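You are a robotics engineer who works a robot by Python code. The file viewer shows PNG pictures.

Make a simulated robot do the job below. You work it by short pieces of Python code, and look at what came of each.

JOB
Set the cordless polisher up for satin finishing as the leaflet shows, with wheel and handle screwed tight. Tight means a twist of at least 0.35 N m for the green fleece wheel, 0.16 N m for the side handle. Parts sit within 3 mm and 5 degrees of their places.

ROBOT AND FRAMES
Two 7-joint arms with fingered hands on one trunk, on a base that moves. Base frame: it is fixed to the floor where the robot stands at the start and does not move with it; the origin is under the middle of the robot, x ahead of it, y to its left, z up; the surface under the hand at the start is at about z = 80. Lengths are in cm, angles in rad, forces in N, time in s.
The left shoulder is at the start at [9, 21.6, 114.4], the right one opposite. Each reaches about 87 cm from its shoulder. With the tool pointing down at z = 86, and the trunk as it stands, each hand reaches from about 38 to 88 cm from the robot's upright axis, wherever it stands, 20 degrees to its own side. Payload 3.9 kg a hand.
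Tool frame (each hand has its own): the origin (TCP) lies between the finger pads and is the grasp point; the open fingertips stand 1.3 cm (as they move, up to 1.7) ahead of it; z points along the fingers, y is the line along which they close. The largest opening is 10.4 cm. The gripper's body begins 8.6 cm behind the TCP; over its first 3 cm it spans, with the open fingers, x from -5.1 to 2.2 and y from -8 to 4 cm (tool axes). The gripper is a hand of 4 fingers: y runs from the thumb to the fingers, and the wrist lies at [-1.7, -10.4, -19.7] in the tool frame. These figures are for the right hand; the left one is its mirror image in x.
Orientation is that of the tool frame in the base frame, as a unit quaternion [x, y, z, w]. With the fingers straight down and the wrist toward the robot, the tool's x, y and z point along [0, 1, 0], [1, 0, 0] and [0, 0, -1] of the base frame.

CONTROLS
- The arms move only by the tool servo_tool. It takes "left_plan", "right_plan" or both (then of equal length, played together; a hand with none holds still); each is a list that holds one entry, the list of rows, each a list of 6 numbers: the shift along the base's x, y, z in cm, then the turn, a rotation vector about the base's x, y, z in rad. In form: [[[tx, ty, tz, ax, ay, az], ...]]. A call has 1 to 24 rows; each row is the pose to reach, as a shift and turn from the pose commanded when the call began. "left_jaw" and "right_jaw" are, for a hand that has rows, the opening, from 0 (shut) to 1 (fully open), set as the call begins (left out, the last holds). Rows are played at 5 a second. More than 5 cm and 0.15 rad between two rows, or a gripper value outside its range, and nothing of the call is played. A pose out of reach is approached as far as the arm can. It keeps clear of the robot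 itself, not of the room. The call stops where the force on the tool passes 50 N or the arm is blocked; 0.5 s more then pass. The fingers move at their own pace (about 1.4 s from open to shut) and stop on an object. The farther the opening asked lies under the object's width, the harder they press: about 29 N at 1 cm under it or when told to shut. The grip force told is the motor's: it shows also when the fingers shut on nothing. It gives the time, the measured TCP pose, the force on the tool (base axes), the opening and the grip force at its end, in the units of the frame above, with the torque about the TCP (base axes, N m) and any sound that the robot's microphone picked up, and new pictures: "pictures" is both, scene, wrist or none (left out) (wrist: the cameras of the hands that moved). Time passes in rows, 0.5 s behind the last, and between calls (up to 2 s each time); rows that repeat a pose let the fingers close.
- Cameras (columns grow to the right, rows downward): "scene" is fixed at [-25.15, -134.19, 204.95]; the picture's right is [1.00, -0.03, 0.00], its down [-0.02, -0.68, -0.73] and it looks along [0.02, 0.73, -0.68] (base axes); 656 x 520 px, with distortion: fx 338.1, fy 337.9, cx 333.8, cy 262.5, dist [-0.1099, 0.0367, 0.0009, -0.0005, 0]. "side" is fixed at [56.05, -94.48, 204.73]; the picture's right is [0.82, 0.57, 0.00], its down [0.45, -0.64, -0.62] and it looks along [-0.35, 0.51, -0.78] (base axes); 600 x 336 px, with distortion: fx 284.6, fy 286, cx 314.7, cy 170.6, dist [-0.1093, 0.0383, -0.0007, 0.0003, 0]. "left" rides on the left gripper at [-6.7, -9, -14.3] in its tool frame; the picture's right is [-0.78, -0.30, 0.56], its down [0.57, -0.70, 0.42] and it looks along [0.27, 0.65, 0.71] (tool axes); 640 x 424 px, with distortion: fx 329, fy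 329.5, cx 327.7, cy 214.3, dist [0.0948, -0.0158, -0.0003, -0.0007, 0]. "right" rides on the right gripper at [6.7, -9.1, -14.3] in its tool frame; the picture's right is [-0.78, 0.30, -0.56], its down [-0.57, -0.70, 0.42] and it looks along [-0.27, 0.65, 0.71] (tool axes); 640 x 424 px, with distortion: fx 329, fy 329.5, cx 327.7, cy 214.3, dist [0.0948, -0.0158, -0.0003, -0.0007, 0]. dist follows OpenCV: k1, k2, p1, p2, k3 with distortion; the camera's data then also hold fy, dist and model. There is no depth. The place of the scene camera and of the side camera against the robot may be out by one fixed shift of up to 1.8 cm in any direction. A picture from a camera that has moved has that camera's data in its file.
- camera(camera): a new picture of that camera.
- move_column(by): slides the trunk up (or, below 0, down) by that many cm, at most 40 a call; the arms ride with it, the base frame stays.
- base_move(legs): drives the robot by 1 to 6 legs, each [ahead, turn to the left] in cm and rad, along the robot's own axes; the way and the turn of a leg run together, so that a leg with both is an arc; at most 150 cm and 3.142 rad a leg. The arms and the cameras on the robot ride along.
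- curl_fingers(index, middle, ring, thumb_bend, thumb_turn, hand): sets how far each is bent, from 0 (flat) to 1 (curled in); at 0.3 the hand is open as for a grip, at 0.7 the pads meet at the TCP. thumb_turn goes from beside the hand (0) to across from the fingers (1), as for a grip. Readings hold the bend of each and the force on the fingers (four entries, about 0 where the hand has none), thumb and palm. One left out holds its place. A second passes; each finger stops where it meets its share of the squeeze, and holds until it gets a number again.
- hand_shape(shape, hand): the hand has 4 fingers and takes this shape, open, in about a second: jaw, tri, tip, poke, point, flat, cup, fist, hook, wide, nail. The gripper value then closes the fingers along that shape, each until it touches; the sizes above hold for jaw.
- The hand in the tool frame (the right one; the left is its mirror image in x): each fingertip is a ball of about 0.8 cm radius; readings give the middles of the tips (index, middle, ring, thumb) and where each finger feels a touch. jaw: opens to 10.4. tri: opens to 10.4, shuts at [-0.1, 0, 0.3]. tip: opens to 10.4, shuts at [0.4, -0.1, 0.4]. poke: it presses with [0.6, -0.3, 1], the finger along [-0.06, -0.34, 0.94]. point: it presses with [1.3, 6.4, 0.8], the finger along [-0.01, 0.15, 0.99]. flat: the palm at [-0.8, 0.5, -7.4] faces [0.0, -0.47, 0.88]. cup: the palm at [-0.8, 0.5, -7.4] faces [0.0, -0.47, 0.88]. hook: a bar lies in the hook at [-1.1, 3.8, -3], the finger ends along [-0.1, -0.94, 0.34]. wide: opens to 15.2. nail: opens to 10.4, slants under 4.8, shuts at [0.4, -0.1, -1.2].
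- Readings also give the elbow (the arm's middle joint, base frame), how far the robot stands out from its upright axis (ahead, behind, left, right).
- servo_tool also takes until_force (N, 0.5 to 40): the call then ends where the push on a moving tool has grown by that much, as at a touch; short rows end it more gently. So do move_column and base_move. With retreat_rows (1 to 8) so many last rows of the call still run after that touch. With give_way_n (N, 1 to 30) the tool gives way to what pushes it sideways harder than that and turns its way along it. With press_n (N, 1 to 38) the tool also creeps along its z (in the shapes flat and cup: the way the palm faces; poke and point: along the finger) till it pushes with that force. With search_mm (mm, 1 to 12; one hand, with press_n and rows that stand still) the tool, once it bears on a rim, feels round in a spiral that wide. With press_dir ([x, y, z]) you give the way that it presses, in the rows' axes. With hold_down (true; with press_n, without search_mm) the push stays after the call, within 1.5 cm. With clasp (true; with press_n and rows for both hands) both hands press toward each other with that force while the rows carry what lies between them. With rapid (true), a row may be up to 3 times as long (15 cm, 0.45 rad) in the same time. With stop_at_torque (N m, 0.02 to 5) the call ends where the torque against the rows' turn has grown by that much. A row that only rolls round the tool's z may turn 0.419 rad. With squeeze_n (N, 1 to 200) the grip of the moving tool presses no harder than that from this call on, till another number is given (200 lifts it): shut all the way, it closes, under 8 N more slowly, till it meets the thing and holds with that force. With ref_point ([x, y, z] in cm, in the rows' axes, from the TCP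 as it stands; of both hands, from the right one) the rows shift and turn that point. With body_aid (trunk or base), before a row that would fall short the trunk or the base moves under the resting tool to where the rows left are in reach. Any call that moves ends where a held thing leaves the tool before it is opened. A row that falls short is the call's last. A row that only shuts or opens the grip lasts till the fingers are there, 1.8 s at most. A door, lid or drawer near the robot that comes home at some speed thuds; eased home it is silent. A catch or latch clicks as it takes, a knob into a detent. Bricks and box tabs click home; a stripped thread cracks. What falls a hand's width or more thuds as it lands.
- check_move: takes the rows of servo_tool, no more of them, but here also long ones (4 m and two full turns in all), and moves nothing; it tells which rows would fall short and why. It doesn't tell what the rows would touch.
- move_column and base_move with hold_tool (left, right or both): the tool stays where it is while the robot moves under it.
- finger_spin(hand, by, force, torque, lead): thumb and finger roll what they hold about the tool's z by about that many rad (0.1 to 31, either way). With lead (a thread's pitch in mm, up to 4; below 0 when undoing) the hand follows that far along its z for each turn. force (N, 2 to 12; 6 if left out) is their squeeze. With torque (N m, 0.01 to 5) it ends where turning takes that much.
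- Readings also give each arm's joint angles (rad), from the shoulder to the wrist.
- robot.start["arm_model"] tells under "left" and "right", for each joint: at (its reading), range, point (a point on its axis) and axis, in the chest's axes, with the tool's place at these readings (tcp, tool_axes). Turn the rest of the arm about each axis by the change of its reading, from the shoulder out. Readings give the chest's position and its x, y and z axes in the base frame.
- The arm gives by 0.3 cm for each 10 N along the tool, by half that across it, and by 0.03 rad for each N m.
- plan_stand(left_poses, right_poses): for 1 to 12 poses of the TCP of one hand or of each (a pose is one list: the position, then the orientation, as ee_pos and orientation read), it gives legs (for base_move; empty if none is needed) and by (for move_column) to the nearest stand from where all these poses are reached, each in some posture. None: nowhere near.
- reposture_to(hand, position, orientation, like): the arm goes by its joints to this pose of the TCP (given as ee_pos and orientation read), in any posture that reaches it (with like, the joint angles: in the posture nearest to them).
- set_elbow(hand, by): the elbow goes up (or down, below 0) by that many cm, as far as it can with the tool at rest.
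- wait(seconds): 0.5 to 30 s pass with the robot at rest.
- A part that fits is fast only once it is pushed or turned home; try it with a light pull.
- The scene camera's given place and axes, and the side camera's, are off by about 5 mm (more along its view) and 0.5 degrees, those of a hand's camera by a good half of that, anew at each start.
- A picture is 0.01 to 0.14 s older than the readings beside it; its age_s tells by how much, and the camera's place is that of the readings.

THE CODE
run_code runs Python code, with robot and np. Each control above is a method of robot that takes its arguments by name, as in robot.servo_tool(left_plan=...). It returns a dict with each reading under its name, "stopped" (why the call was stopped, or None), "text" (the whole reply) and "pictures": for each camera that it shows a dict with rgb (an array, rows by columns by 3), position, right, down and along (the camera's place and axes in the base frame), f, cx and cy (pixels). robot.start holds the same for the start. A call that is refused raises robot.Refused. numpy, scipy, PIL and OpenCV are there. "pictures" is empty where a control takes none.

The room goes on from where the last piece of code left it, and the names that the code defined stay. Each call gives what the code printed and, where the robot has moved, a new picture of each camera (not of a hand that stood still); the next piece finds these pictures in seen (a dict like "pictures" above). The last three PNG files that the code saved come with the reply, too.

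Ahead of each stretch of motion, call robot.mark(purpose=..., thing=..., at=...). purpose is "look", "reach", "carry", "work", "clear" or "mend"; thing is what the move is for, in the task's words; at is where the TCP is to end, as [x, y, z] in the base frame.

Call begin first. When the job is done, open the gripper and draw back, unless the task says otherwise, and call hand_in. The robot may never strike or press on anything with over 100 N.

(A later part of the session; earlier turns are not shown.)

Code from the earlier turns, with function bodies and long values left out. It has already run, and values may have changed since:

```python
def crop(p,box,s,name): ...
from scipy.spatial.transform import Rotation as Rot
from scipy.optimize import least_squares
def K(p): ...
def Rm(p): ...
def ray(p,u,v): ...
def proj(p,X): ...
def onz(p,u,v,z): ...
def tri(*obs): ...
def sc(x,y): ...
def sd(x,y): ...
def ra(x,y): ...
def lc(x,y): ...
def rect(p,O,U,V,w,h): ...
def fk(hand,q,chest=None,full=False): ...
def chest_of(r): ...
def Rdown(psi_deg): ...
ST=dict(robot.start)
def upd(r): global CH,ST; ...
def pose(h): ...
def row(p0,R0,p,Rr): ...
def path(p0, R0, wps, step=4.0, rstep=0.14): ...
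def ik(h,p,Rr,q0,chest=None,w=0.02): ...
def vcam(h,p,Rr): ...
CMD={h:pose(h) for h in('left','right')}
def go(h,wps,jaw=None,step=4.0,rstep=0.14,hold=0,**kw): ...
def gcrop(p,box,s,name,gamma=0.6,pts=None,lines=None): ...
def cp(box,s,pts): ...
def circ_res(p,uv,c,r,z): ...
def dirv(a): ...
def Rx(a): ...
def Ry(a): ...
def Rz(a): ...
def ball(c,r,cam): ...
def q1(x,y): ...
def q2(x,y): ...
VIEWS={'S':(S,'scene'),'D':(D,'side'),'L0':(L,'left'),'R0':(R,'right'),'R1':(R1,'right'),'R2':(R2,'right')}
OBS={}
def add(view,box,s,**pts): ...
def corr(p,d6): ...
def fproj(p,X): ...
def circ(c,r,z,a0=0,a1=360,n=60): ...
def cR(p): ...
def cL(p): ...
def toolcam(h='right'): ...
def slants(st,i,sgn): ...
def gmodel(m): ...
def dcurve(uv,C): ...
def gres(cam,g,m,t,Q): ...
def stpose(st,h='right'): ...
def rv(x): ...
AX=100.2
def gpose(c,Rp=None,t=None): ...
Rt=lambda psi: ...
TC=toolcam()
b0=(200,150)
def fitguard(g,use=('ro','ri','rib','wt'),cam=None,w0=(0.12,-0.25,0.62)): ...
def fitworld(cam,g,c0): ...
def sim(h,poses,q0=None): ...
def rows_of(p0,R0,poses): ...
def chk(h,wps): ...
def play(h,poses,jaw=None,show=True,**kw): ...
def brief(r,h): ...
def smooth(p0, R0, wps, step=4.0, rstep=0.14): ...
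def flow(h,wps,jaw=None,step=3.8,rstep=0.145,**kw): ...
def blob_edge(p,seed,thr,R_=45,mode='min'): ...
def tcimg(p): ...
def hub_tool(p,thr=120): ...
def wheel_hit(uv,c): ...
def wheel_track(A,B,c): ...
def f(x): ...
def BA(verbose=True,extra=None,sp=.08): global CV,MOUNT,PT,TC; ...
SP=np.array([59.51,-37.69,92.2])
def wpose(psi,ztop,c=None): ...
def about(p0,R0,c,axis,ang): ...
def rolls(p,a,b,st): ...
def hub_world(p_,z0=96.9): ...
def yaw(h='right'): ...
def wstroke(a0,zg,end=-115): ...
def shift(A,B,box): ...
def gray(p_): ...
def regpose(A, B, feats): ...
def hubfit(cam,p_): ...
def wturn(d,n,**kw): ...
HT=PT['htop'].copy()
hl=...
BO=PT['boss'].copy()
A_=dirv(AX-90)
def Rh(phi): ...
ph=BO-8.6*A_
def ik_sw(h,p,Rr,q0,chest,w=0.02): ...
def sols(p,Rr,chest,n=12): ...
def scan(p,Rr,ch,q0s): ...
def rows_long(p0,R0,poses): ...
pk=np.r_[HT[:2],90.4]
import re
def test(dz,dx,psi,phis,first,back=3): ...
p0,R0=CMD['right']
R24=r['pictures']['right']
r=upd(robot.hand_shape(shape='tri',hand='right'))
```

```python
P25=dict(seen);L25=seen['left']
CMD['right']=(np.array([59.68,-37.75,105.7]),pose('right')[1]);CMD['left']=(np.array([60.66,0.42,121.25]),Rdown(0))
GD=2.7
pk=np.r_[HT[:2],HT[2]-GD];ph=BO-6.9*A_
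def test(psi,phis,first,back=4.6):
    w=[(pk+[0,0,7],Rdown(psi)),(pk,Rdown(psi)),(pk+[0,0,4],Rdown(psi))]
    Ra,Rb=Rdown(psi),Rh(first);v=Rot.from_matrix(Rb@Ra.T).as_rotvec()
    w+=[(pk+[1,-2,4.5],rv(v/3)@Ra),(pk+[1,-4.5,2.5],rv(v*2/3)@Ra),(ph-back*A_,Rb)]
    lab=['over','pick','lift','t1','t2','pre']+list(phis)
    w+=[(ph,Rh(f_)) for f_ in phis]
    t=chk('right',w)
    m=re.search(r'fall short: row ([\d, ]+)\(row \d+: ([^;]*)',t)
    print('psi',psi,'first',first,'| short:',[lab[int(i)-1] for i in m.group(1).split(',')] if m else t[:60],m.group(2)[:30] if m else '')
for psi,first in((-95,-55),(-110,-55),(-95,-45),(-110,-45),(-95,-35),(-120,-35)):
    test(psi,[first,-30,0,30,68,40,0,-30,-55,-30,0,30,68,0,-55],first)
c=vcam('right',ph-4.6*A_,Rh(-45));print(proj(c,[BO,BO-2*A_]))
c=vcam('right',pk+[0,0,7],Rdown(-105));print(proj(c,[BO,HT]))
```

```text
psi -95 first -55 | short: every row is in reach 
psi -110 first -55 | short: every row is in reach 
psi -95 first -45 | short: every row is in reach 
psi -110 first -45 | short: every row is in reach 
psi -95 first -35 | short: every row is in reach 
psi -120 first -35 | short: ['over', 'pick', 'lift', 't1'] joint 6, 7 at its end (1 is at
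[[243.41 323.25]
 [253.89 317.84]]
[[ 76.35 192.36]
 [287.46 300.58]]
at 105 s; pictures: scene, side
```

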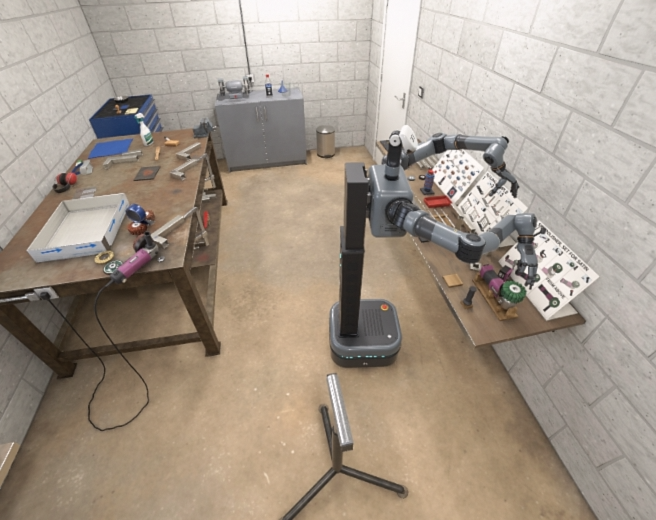

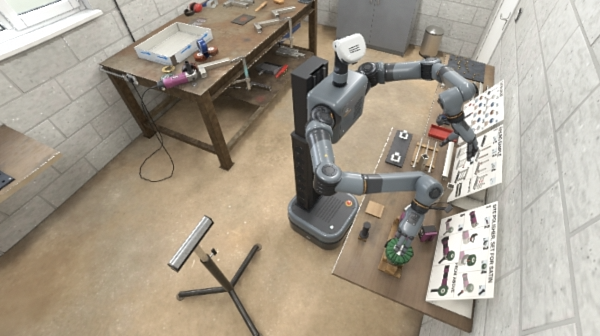

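```python
Rk=Rdown(-95);pk=np.r_[HT[:2],HT[2]-GD]+0.12*Rk[:,0]
robot.mark(purpose='reach',thing='side handle',at=pk.round(1).tolist())
r=flow('right',[(np.array([50,-35,102.]),Rk),(pk+[1,-.3,8],Rk),(pk+[0,0,5],Rk)],jaw=0.55,step=3)
```

```text
rows 8
{'clock': 107.3, 'stopped': None, 'ee_pos': [42.37, -32.96, 94.46], 'force': [-0.3, -0.1, 0.8], 'wrist_torque': [-0.01, 0.01, 0.01], 'opening': 5.71, 'grasp_force': 0.1, 'finger forces': [0.0, 0.0, 0.1, 0.0, 0.0, 0.1], 'joint angles': [0.976, 1.471, -1.328, 2.379, 1.107, -1.859, 2.826], 'elbow': [20.65, -48.73, 124.64]}
  yaw -94.8 z [0.002, -0.004, -1.0]
  | right joints allow a turn about the tool's z of: [0.175, -0.524]
at 107 s; pictures: scene, right, side
```

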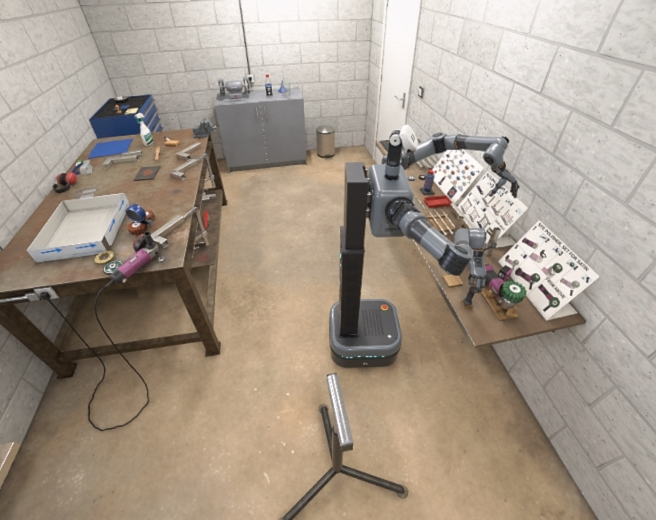

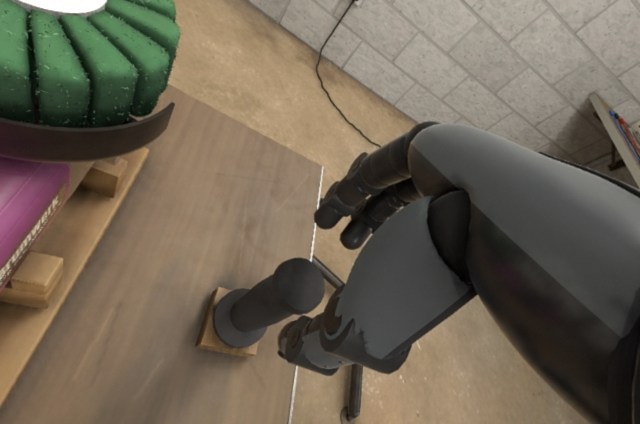

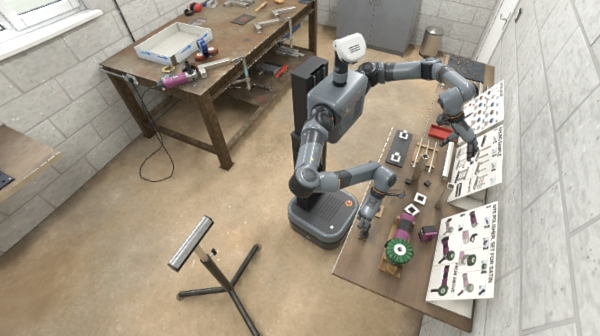

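```python
P26=dict(seen);R26=seen['right']
gcrop(cR(R26),(190,245,340,365),8,'a.png',0.55,lines=hl)
gcrop(cR(R26),(0,0,190,330),4,'b.png',0.7,lines=[circ(SP,2.39,96.4),circ(SP,6.17,93.95,20,180)],pts=[PT['bFN'],BO])
```

```text
at 107 s; pictures: a.png, b.png
```

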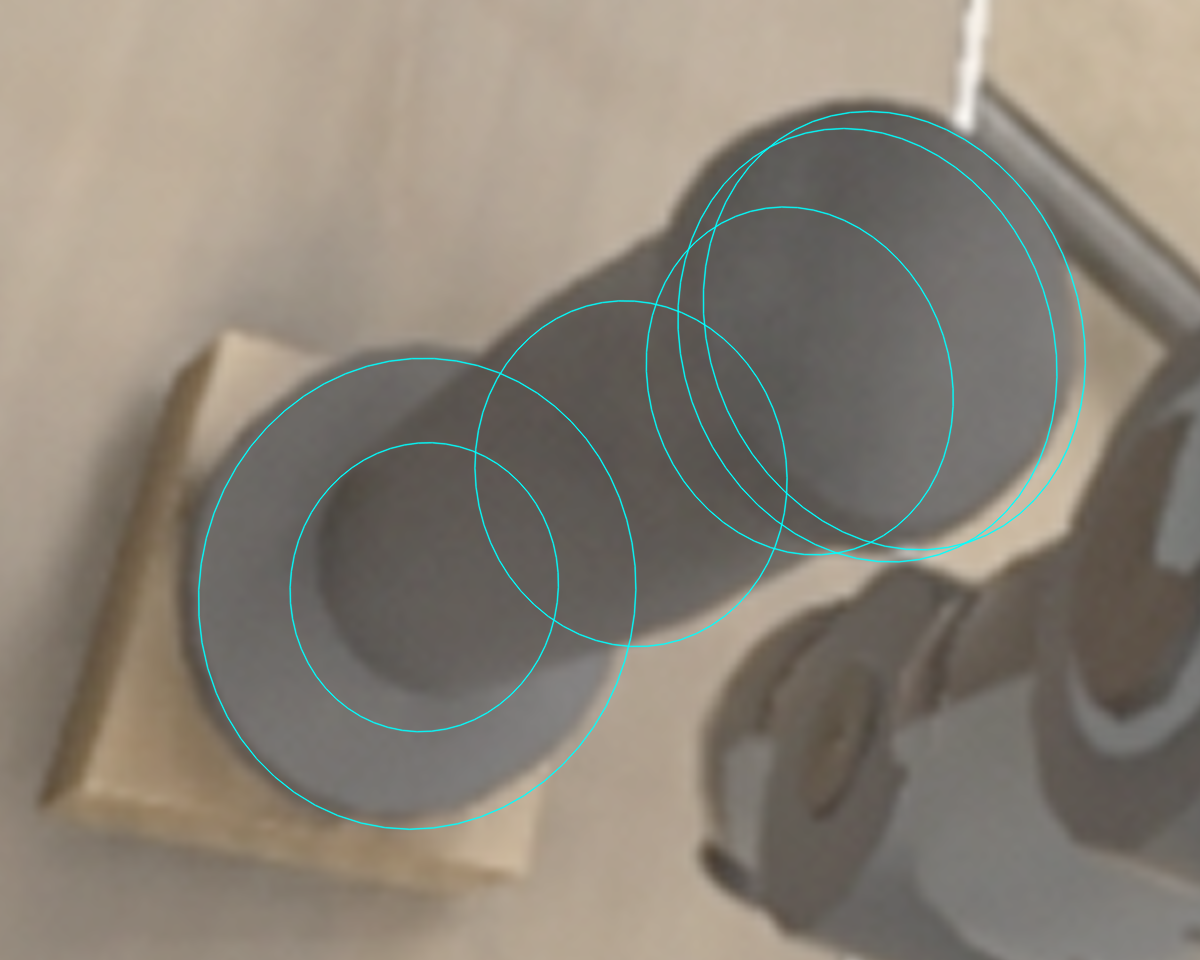

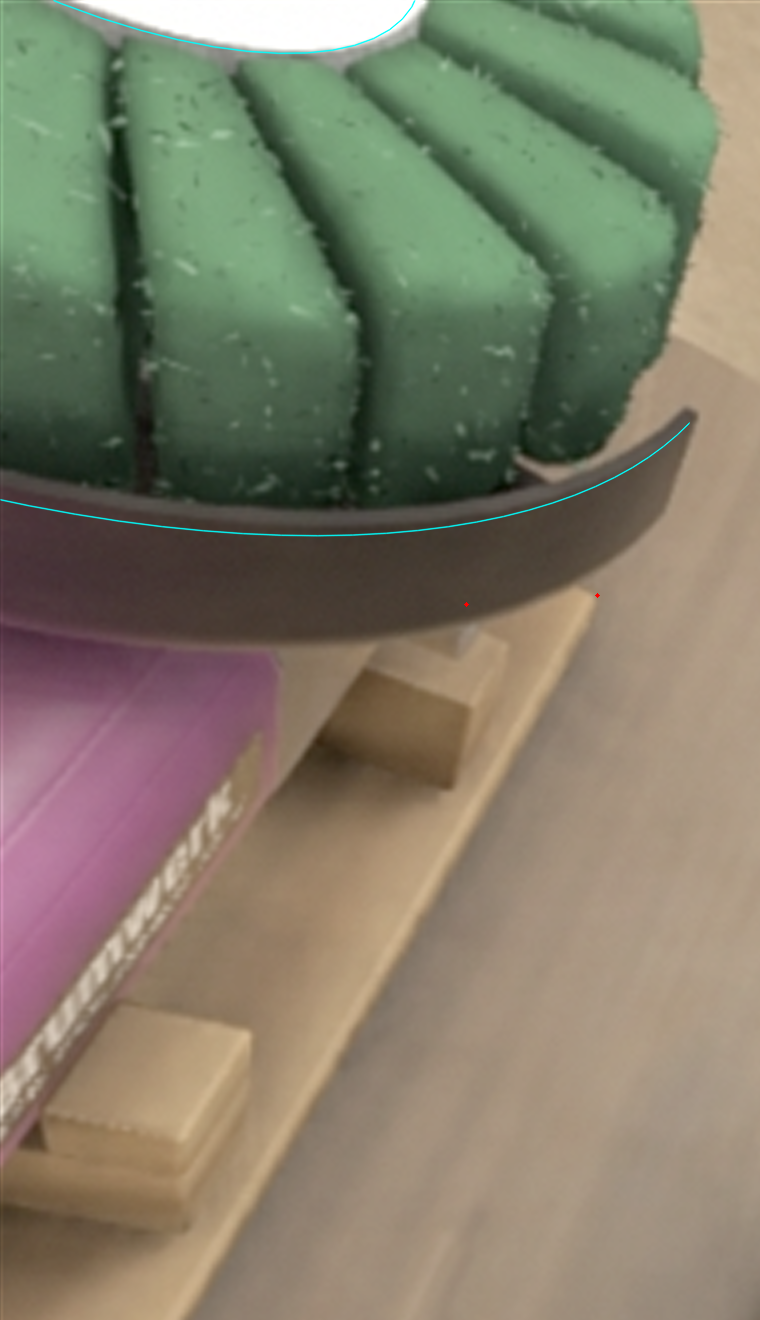

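```python
r=flow('right',[(pk,Rk)],step=1.7,show=False)
r=play('right',[(pk,Rk)],jaw=0.12,squeeze_n=25)
print(r['right_fingertips'])
```

```text
rows 3
{'clock': 109.9, 'stopped': None, 'ee_pos': [42.52, -32.91, 89.54], 'force': [-0.2, 0.1, 1.0], 'wrist_torque': [0.0, -0.04, 0.0], 'opening': 1.95, 'grasp_force': 24.2, 'finger forces': [11.0, 11.1, 0.1, 0.0, 21.6, 0.0], 'joint angles': [0.901, 1.395, -1.391, 2.299, 0.99, -1.801, 2.847], 'elbow': [21.45, -48.17, 122.27]}
  yaw -94.8 z [-0.0, -0.004, -1.0]
  | right_mean force: [0.17, 0.06, -0.17]
  | right_touch: [[0.66, 1.23, 0.39], [-0.88, 1.17, 0.28], -, [0.0, -1.44, 0.19]]
  | right joints allow a turn about the tool's z of: [0.175, -2.094]
[[0.83, 1.72, 0.36], [-1.1, 1.59, 0.37], [-3.0, -0.67, -5.93], [0.06, -1.88, 0.15]]
at 110 s; pictures: scene, right, side
```

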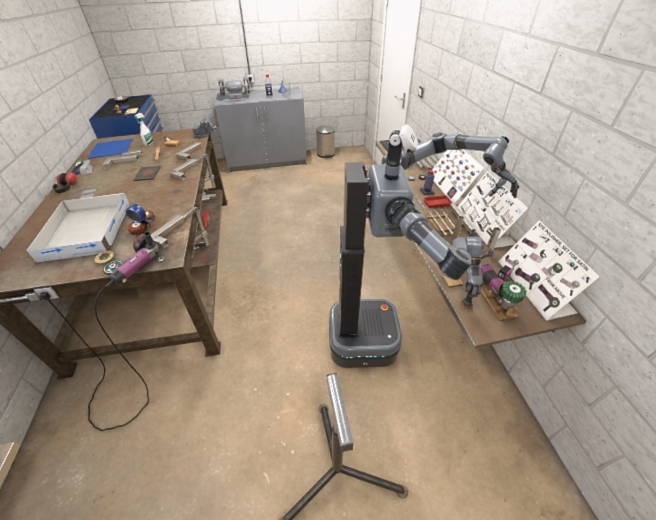

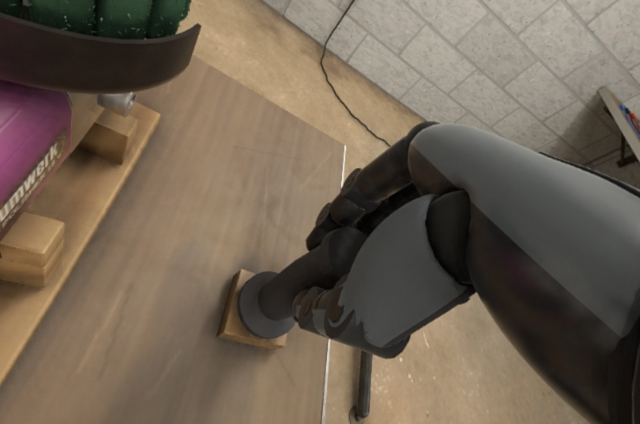

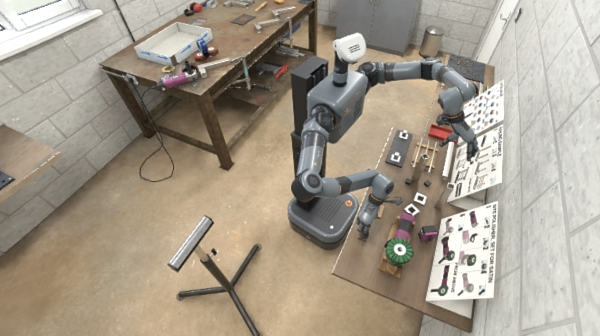

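```python
P27=dict(seen);R27=seen['right'];ST27=dict(ST)
Ra,Rb=Rk,Rh(-55);v=Rot.from_matrix(Rb@Ra.T).as_rotvec()
ppre=BO-11.5*A_
robot.mark(purpose='carry',thing='side handle',at=(BO-7.2*A_).round(1).tolist())
w_=[(pk+[0,0,1],Rk),(pk+[0,0,3.2],Rk),(pk+[.7,-2,4.3],rv(v/3)@Ra),(pk+[1,-4.5,2.2],rv(v*2/3)@Ra),(ppre,Rb)]
print(chk('right',w_))
r=flow('right',w_,step=1.6,rstep=.12)
print(r['right_fingertips'])
```

```text
every row is in reach
rows 16
{'clock': 113.7, 'stopped': None, 'ee_pos': [44.02, -39.61, 87.66], 'force': [-0.4, 0.1, -0.2], 'wrist_torque': [0.01, -0.01, -0.01], 'opening': 1.85, 'grasp_force': 19.6, 'finger forces': [9.9, 9.8, 0.1, 0.1, 18.4, 0.1], 'joint angles': [-0.656, 0.059, 0.037, 1.957, -0.773, -0.199, 3.03], 'elbow': [-9.09, -22.94, 98.4]}
  yaw -79.9 z [0.984, 0.179, -0.006]
  | right_touch: [[0.57, 1.23, 0.41], [-0.92, 1.13, 0.31], -, [-0.11, -1.42, 0.28]]
  | right joints allow a turn about the tool's z of: [2.793, 0.0]
[[0.83, 1.72, 0.36], [-1.1, 1.59, 0.37], [-2.97, -0.4, -6.36], [0.06, -1.88, 0.15]]
at 114 s; pictures: scene, right, side
```

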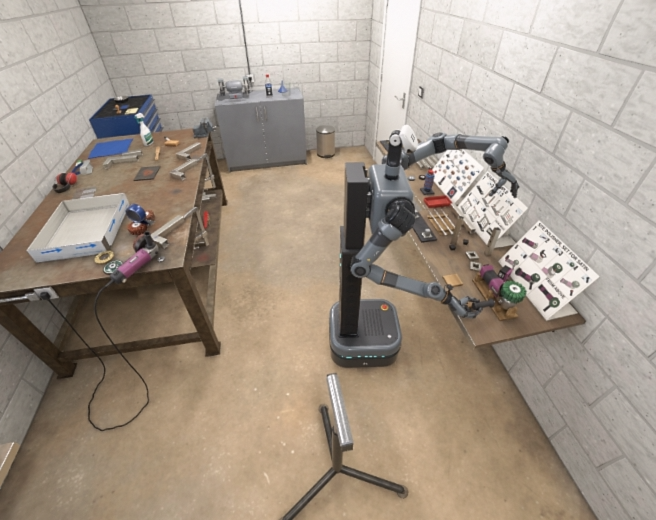

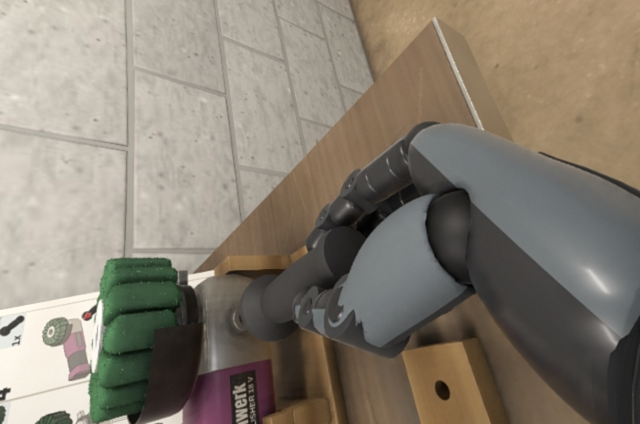

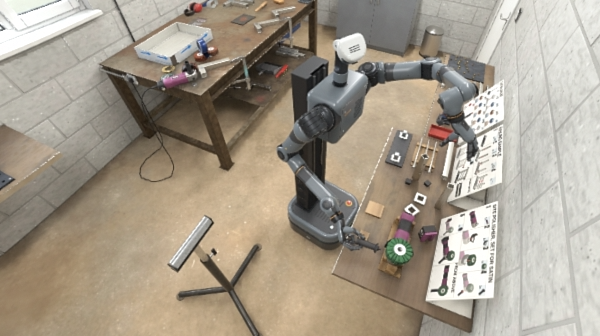

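```python
P28=dict(seen);R28=seen['right'];ST28=dict(ST)
def circ3(c,ax,r,n=50,a0=0,a1=360):
    ax=np.array(ax,float);ax/=np.linalg.norm(ax);u=np.cross(ax,[0,0,1.]) if abs(ax[2])<.9 else np.cross(ax,[0,1.,0]);u/=np.linalg.norm(u);w_=np.cross(ax,u);t=np.radians(np.linspace(a0,a1,n))
    return np.array(c)+r*(np.outer(np.cos(t),u)+np.outer(np.sin(t),w_))
gcrop(cR(R28),(215,215,375,355),8,'a.png',0.45,lines=[circ3(BO,A_,.9)])
gcrop(cR(R27),(215,215,375,355),8,'b.png',0.45)
gcrop(cR(R27),(85,75,165,135),12,'c.png',0.7,lines=[circ3(BO,A_,.9)])
```

```text
at 114 s; pictures: a.png, b.png, c.png
```

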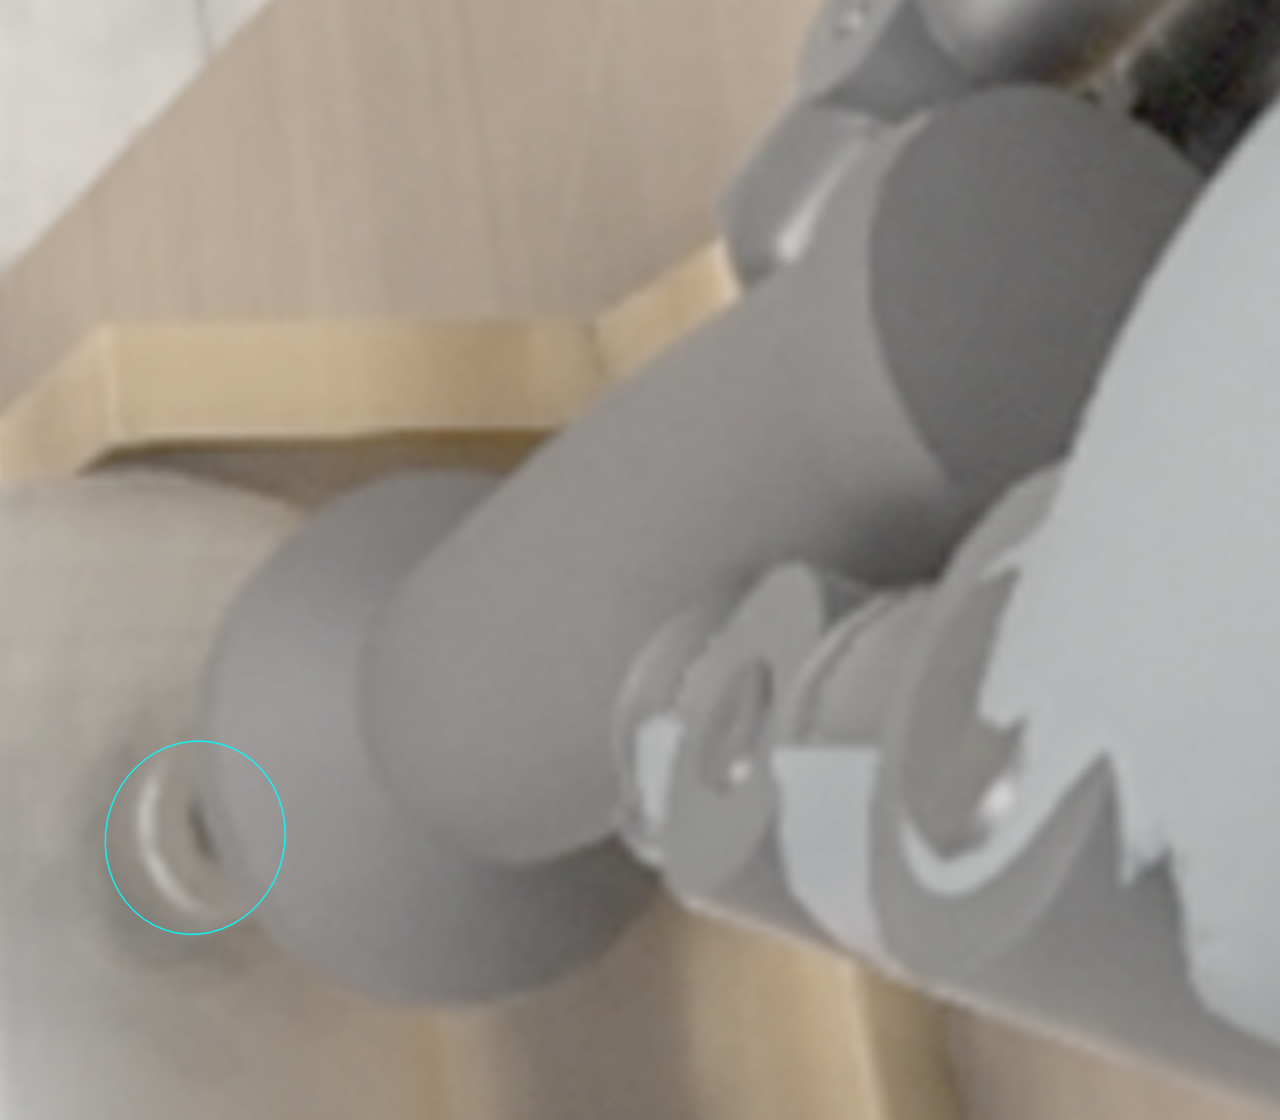

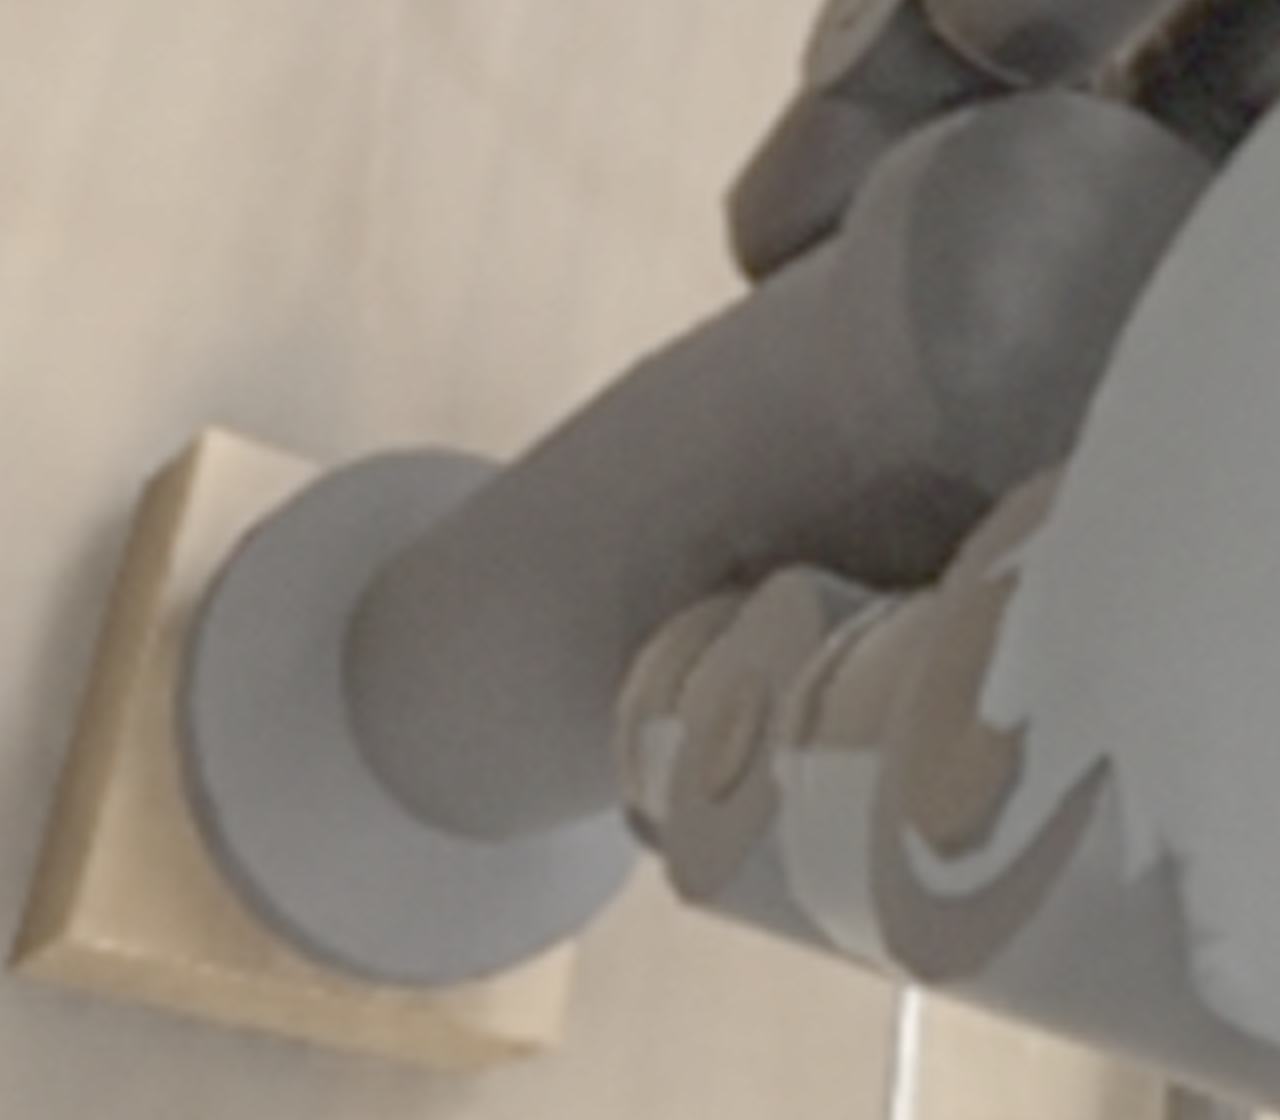

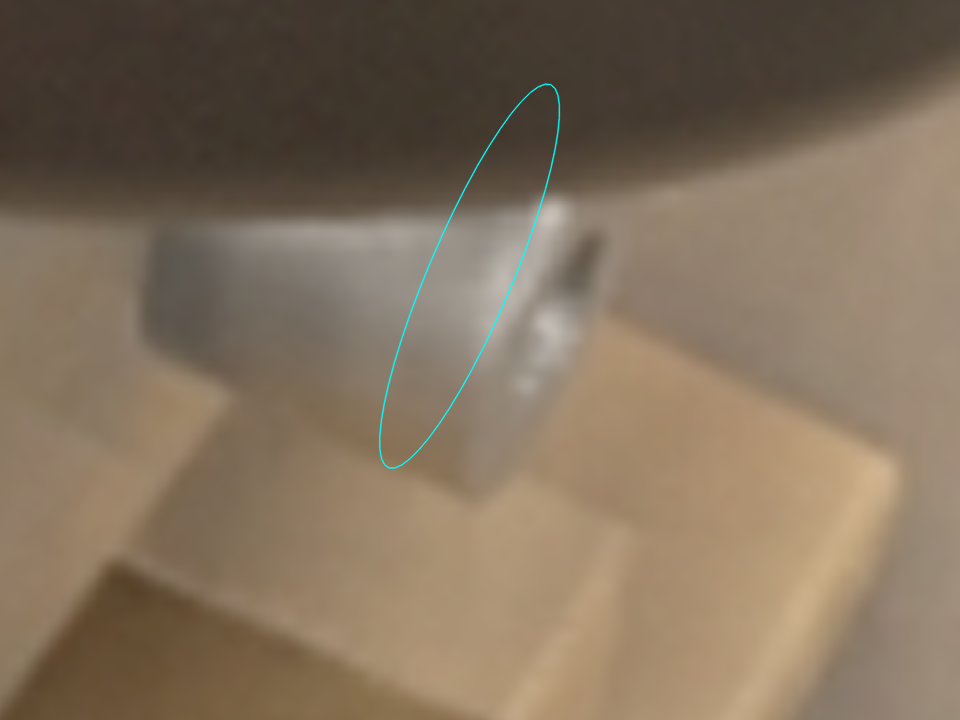

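```python
gcrop(cR(R28),(0,220,520,424),3,'a.png',0.7,pts=[PT['bFN'],PT['lBR'],PT['bFF']],lines=[circ(SP,2.39,96.4),circ(SP,6.17,93.95,20,180)])
gcrop(cR(R27),(0,0,360,380),3.3,'b.png',0.7,pts=[PT['bFN']])
gcrop(cR(R28),(395,325,515,424),9,'c.png',0.8)
```

```text
at 114 s; pictures: a.png, b.png, c.png
```

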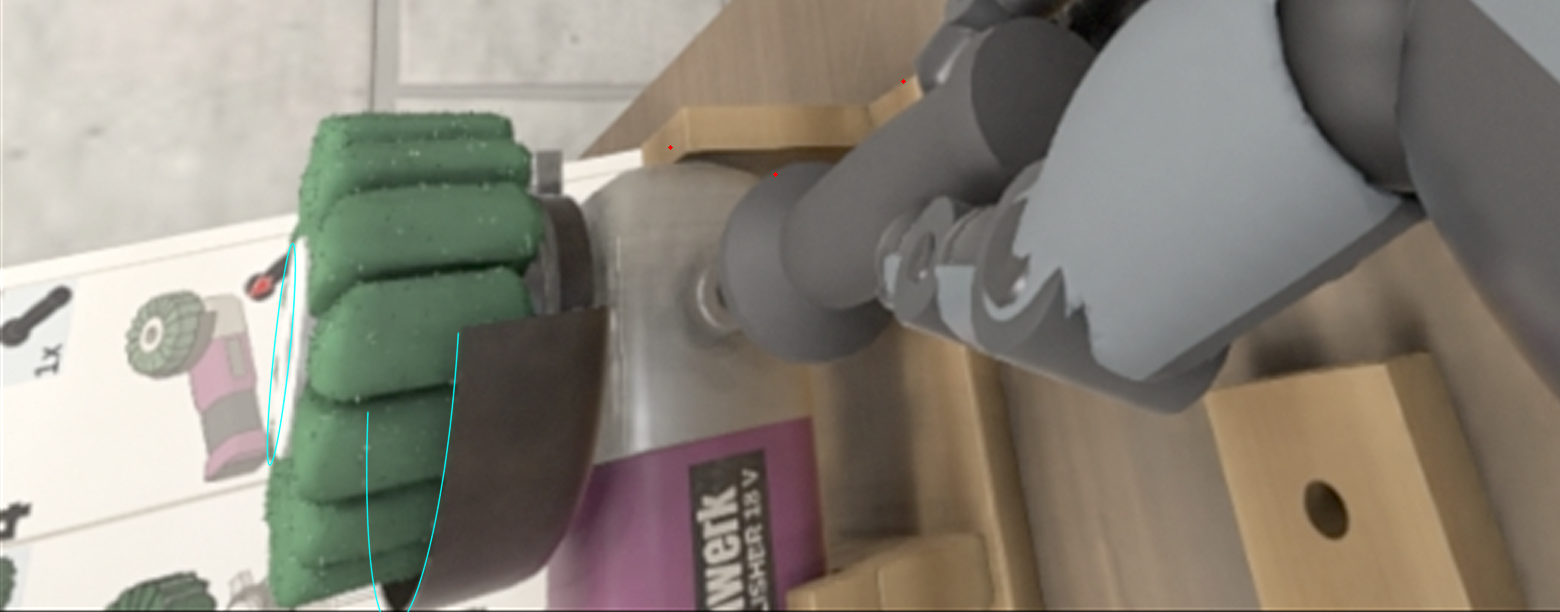

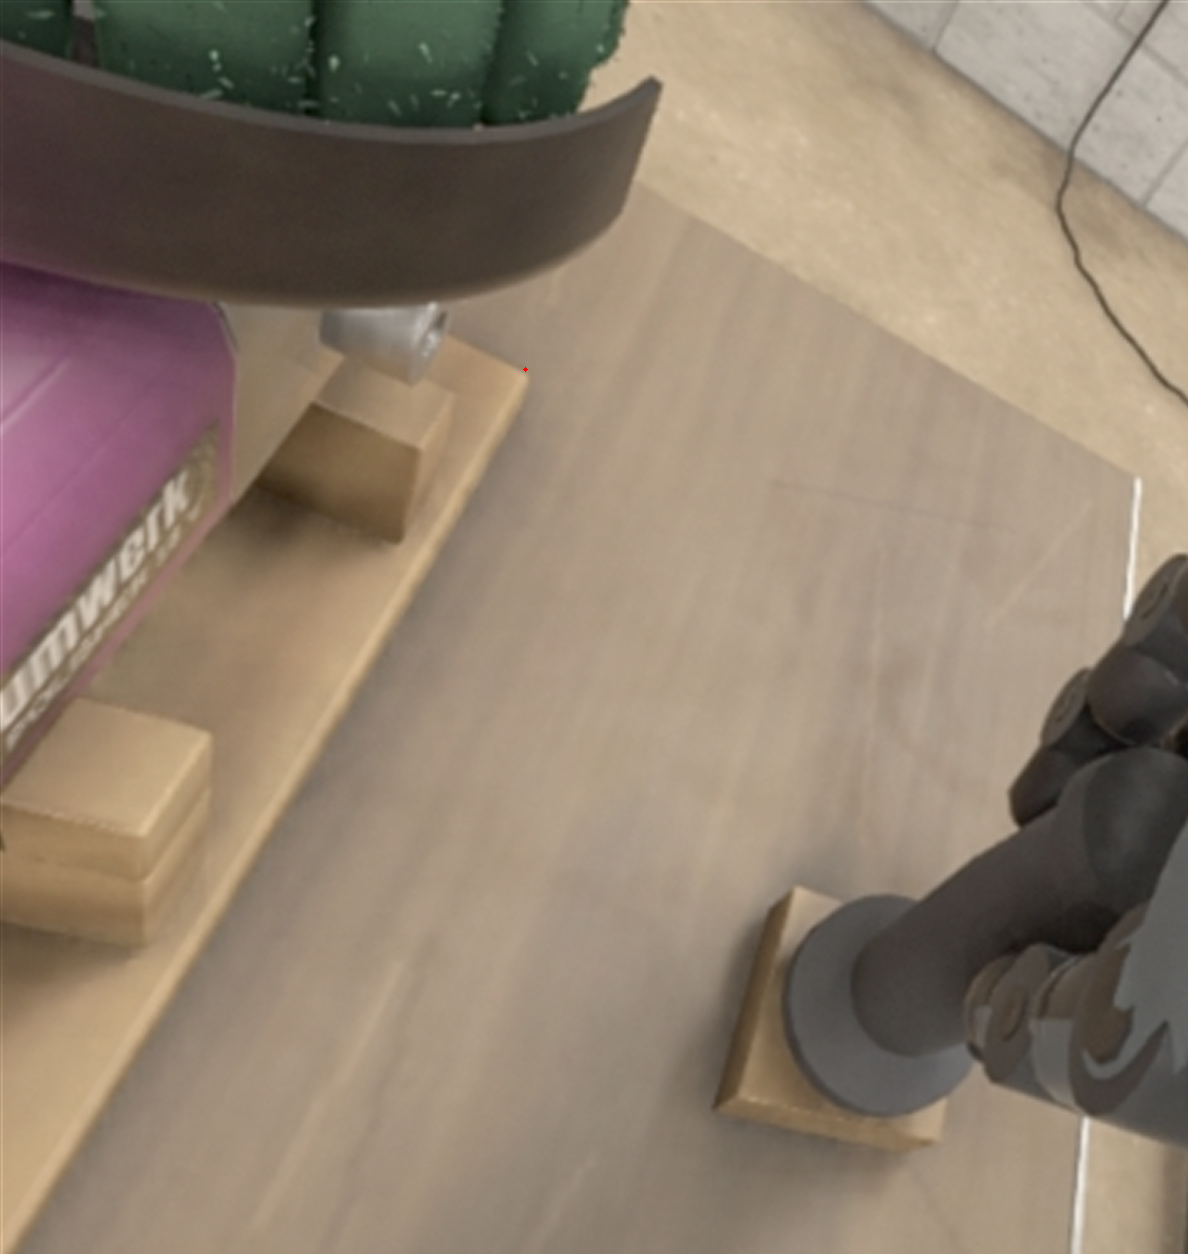

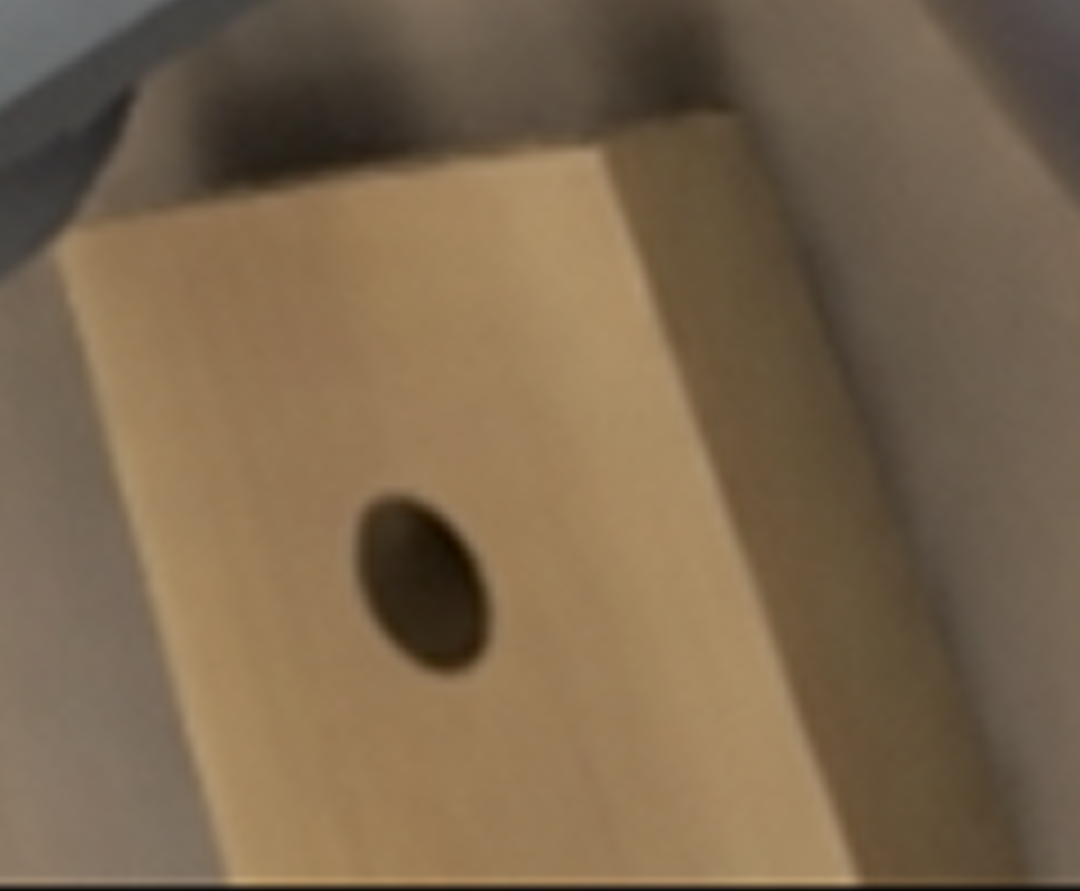

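```python
VIEWS.update(R26=(R26,'right'),R27=(R27,'right'),R28=(R28,'right'))
add('R28',(395,325),9,hb2=(65,235),hb1=(603,147))
add('R28',(0,220),3,horn=(460,327),lab1=(690,466),lab2=(765,451))
add('R28',(215,215),8,bFN=(722,243))
add('R27',(0,0),3.3,horn=(661,85),bFN=(528,373),hb2=(795,886),hb3=(736,1100),mb1=(210,733),mb2=(142,835),tc=(1137,478))
add('R26',(0,0),4,horn=(697,412),mb1=(250,1028),mb2=(183,1145),bFN=(592,593))
add('R26',(190,245),8,hb2=(227,330),hb3=(88,793))
add('R0',(0,30),4,lab1=(822,680),lab2=(803,706),mb1=(668,697),mb2=(616,676))
add('R27',(85,75),12,boss=(560,305))
add('R0',b0,12,boss=(345,878))
OBS.pop(('boss','S'));OBS.pop(('boss','D'))
rim28=cp((215,215),8,[(158,768),(145,830),(165,890),(200,915)])
BA(['fl','boss','htop','bFN','horn','lab1','lab2','hb1','hb2','hb3','mb1','mb2'])
BO=PT['boss'].copy()
gcrop(CV['R28'],(220,295,265,345),16,'a.png',0.6,lines=[circ3(BO,A_,.8),circ3(BO,A_,.35)])
gcrop(CV['R7'],(220,260,265,305),16,'b.png',0.7,lines=[circ3(BO,A_,.9),circ3(BO+1.3*A_,A_,.9)])
gcrop(CV['R0'],(215,205,245,235),24,'c.png',0.7,lines=[circ3(BO,A_,.9),circ3(BO,A_,.35),circ3(BO+1.3*A_,A_,.9)])
```

```text
cost 93.9367294031311 225
scene [ 0.    0.03 -0.2 ] [ 0.24 -0.23 -0.11]
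side [0.11 0.01 0.16] [ 0.25 -0.15  0.02]
left [ 0.07  0.11 -0.09] [-0.11 -0.02  0.1 ]
right [0.12 0.4  0.02] [ 0.   -0.05 -0.02]
shift [ 0.37  0.06 -0.12] right sig [0.05 0.05 0.08] [0.09 0.09 0.08]
bFN [ 55.51 -43.42  81.12] [0.05 0.05 0.09] {'D': 0.3, 'S': 0.4, 'R0': 0.3, 'R15': 0.2, 'R28': 0.4, 'R27': 0.2, 'R26': 0.2}
boss [ 55.1  -37.63  87.59] [0.06 0.08 0.12] {'R0': 1.1, 'R27': 0.3}
fl [ 59.48 -37.74  91.99] [0.06 0.05 0.1 ] {'D': 0.1, 'S': 0.6, 'R0': 0.4, 'R7': 0.1, 'R10': 0.1}
hb1 [ 40.59 -35.58  81.5 ] [0.05 0.04 0.09] {'R15': 0.2, 'R28': 0.1}
hb2 [ 44.86 -34.84  81.48] [0.04 0.04 0.08] {'R15': 0.4, 'R28': 0.2, 'R27': 0.0, 'R26': 0.2}
hb3 [ 44.09 -30.43  81.46] [0.05 0.04 0.1 ] {'R15': 0.2, 'R27': 0.2, 'R26': 0.3}
horn [ 53.21 -37.73  93.94] [0.05 0.05 0.08] {'R28': 0.2, 'R27': 0.0, 'R26': 0.2}
htop [ 42.37 -33.04  91.93] [0.04 0.04 0.09] {'S': 0.5, 'R0': 0.2, 'R15': 0.2}
lab1 [ 55.73 -33.78  88.37] [0.1  0.05 0.1 ] {'R28': 0.1, 'R0': 0.2}
lab2 [ 55.78 -33.71  86.4 ] [0.1  0.05 0.1 ] {'R28': 0.2, 'R0': 0.4}
mb1 [ 53.72 -30.76  86.33] [0.05 0.05 0.13] {'R27': 0.3, 'R26': 1.1, 'R0': 1.3}
mb2 [ 53.43 -29.26  86.27] [0.05 0.05 0.15] {'R27': 0.8, 'R26': 0.5, 'R0': 0.8}
at 114 s; pictures: a.png, b.png, c.png
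```

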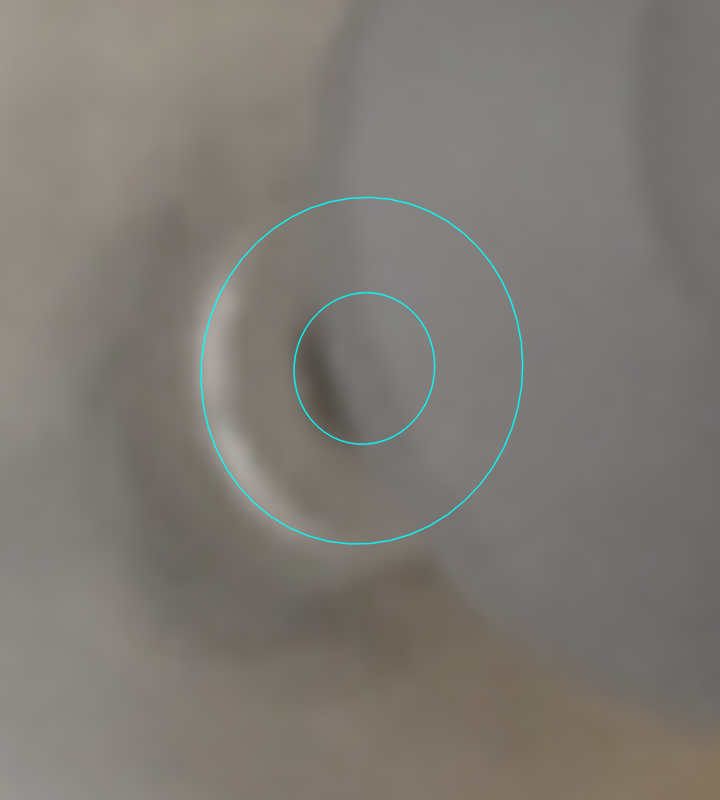

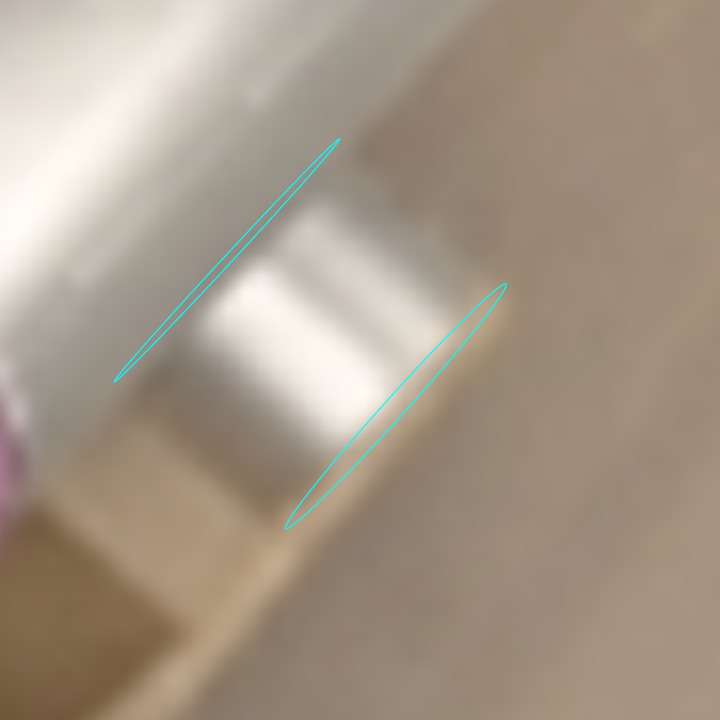

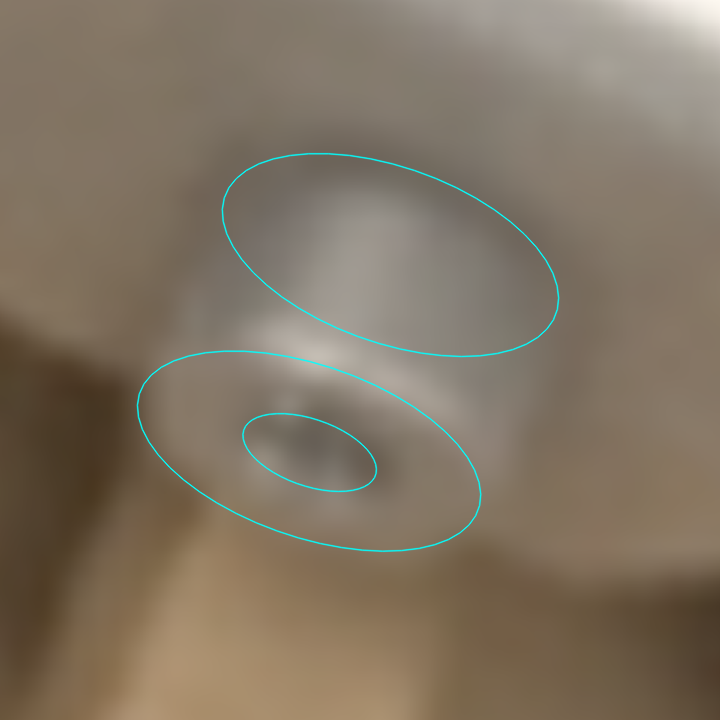

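```python
bh=(215,215)
h28=dict(top=cp(bh,8,[(868,260),(890,165),(950,105),(1025,85),(1120,115),(1195,170),(885,370),(950,485)]),
 fl=cp(bh,8,[(200,720),(235,590),(330,495),(430,468),(215,820),(280,930),(370,995),(450,1006),(570,975),(645,915)]),
 nk=cp(bh,8,[(360,680),(385,595),(385,790),(450,850),(520,862),(600,830)]))
h27=dict(top=cp(bh,8,[(902,250),(925,160),(985,108),(1060,92),(1150,120),(1205,160),(920,360),(960,450)]),
 fl=cp(bh,8,[(178,700),(215,570),(320,475),(420,447),(200,820),(270,920),(350,975),(430,987),(545,950),(625,880)]),
 nk=cp(bh,8,[(342,660),(370,575),(370,765),(430,825),(500,840),(580,815)]))
def hres(h,c,ax,m):
    ax=ax/np.linalg.norm(ax)
    return np.r_[dcurve(h['top'],fproj(TC,circ3(c,ax,m[0],120))),dcurve(h['fl'],fproj(TC,circ3(c+m[1]*ax,ax,m[2],120))),dcurve(h['nk'],fproj(TC,circ3(c+m[3]*ax,ax,m[4],120)))]
def f(x):
    m=x[10:]
    return np.r_[hres(h27,x[:3],np.r_[x[3:5],1],m),hres(h28,x[5:8],np.r_[x[8:10],1],m),(m-[1.63,9.2,2.19,8.4,1.35])/[.05,.3,.1,.4,.1],(x[2]+2.5)/.15,(x[7]-x[2])/.1,
       ((x[:2]+x[3:5]*2.8)-[-.12,.03])/.1,((x[5:7]+x[8:10]*2.8)-[-.17,0])/.1]
s=least_squares(f,[-.1,0,-2.5,0,0,-.1,0,-2.5,0,0,1.63,9.2,2.19,8.4,1.35],loss='soft_l1',f_scale=.5);x=s.x;print(x[:3],np.degrees(x[3:5]),x[5:8],np.degrees(x[8:10]),x[10:],np.sqrt((s.fun**2).mean()))
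for a in(0,5):print('at grip',x[a:a+2]+x[a+3:a+5]*2.8,'at tip',x[a:a+2]+x[a+3:a+5]*11)
hc,hax=x[5:8],np.r_[x[8:10],1]/np.linalg.norm(np.r_[x[8:10],1])
print('camera pose corr',CV['R28']['position']-cR(R28)['position'],ST28['right_ee_pos'],CMD['right'][0])
```

```text
[-0.15  0.18 -2.57] [ 0.71 -1.05] [ 0.04  0.08 -2.57] [-2.02 -0.77] [1.62 9.19 2.23 8.19 1.32] 0.344589374199975
at grip [-0.11  0.13] at tip [-0.01 -0.02]
at grip [-0.06  0.04] at tip [-0.35 -0.07]
camera pose corr [ 0.08 -0.01 -0.04] [44.02, -39.61, 87.66] [ 44.05 -39.62  87.68]
at 114 s; pictures: none, as the robot has not moved
```

```python
Qh=Rot.align_vectors([hax],[[0,0,1]])[0].as_matrix()
def hpose(phi,d):
    R_=Rh(phi)@Qh.T;return BO-d*A_-R_@hc,R_
ps=[hpose(-52,13.4),hpose(-50,12.8),hpose(-50,12.3)]+[hpose(-50,d) for d in np.arange(12.05,9.7,-.2)]
print(chk('right',ps))
r=play('right',ps,until_force=4)
p,Q=pose('right');t_=p+Q@hc-BO;print('top along',t_@A_,'lat',t_@dirv(AX),t_[2])
```

```text
every row is in reach
{'clock': 116.6, 'stopped': "stopped in row 12 (right hand): the force on the tool changed by as much as was asked; the commanded pose now lies on the row's line, as far along as the tool got", 'ee_pos': [46.56, -39.27, 87.61], 'force': [-1.4, 0.1, -0.3], 'wrist_torque': [-0.01, -0.01, -0.01], 'opening': 1.95, 'grasp_force': 21.2, 'finger forces': [11.5, 9.9, 0.1, 0.0, 19.7, 0.0], 'joint angles': [-0.565, -0.01, 0.033, 1.979, -0.496, -0.304, 2.763], 'elbow': [-6.46, -21.23, 96.81]}
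  yaw -80.6 z [0.989, 0.15, 0.016]
  | right_touch: [[0.61, 1.31, 0.35], [-0.87, 1.23, 0.28], -, [0.05, -1.41, 0.22]]
  | right joints allow a turn about the tool's z of: [2.793, 0.0]
top along -11.263249021681254 lat -0.11536616819737881 -0.042969699149722373
at 117 s; pictures: scene, right, side
```

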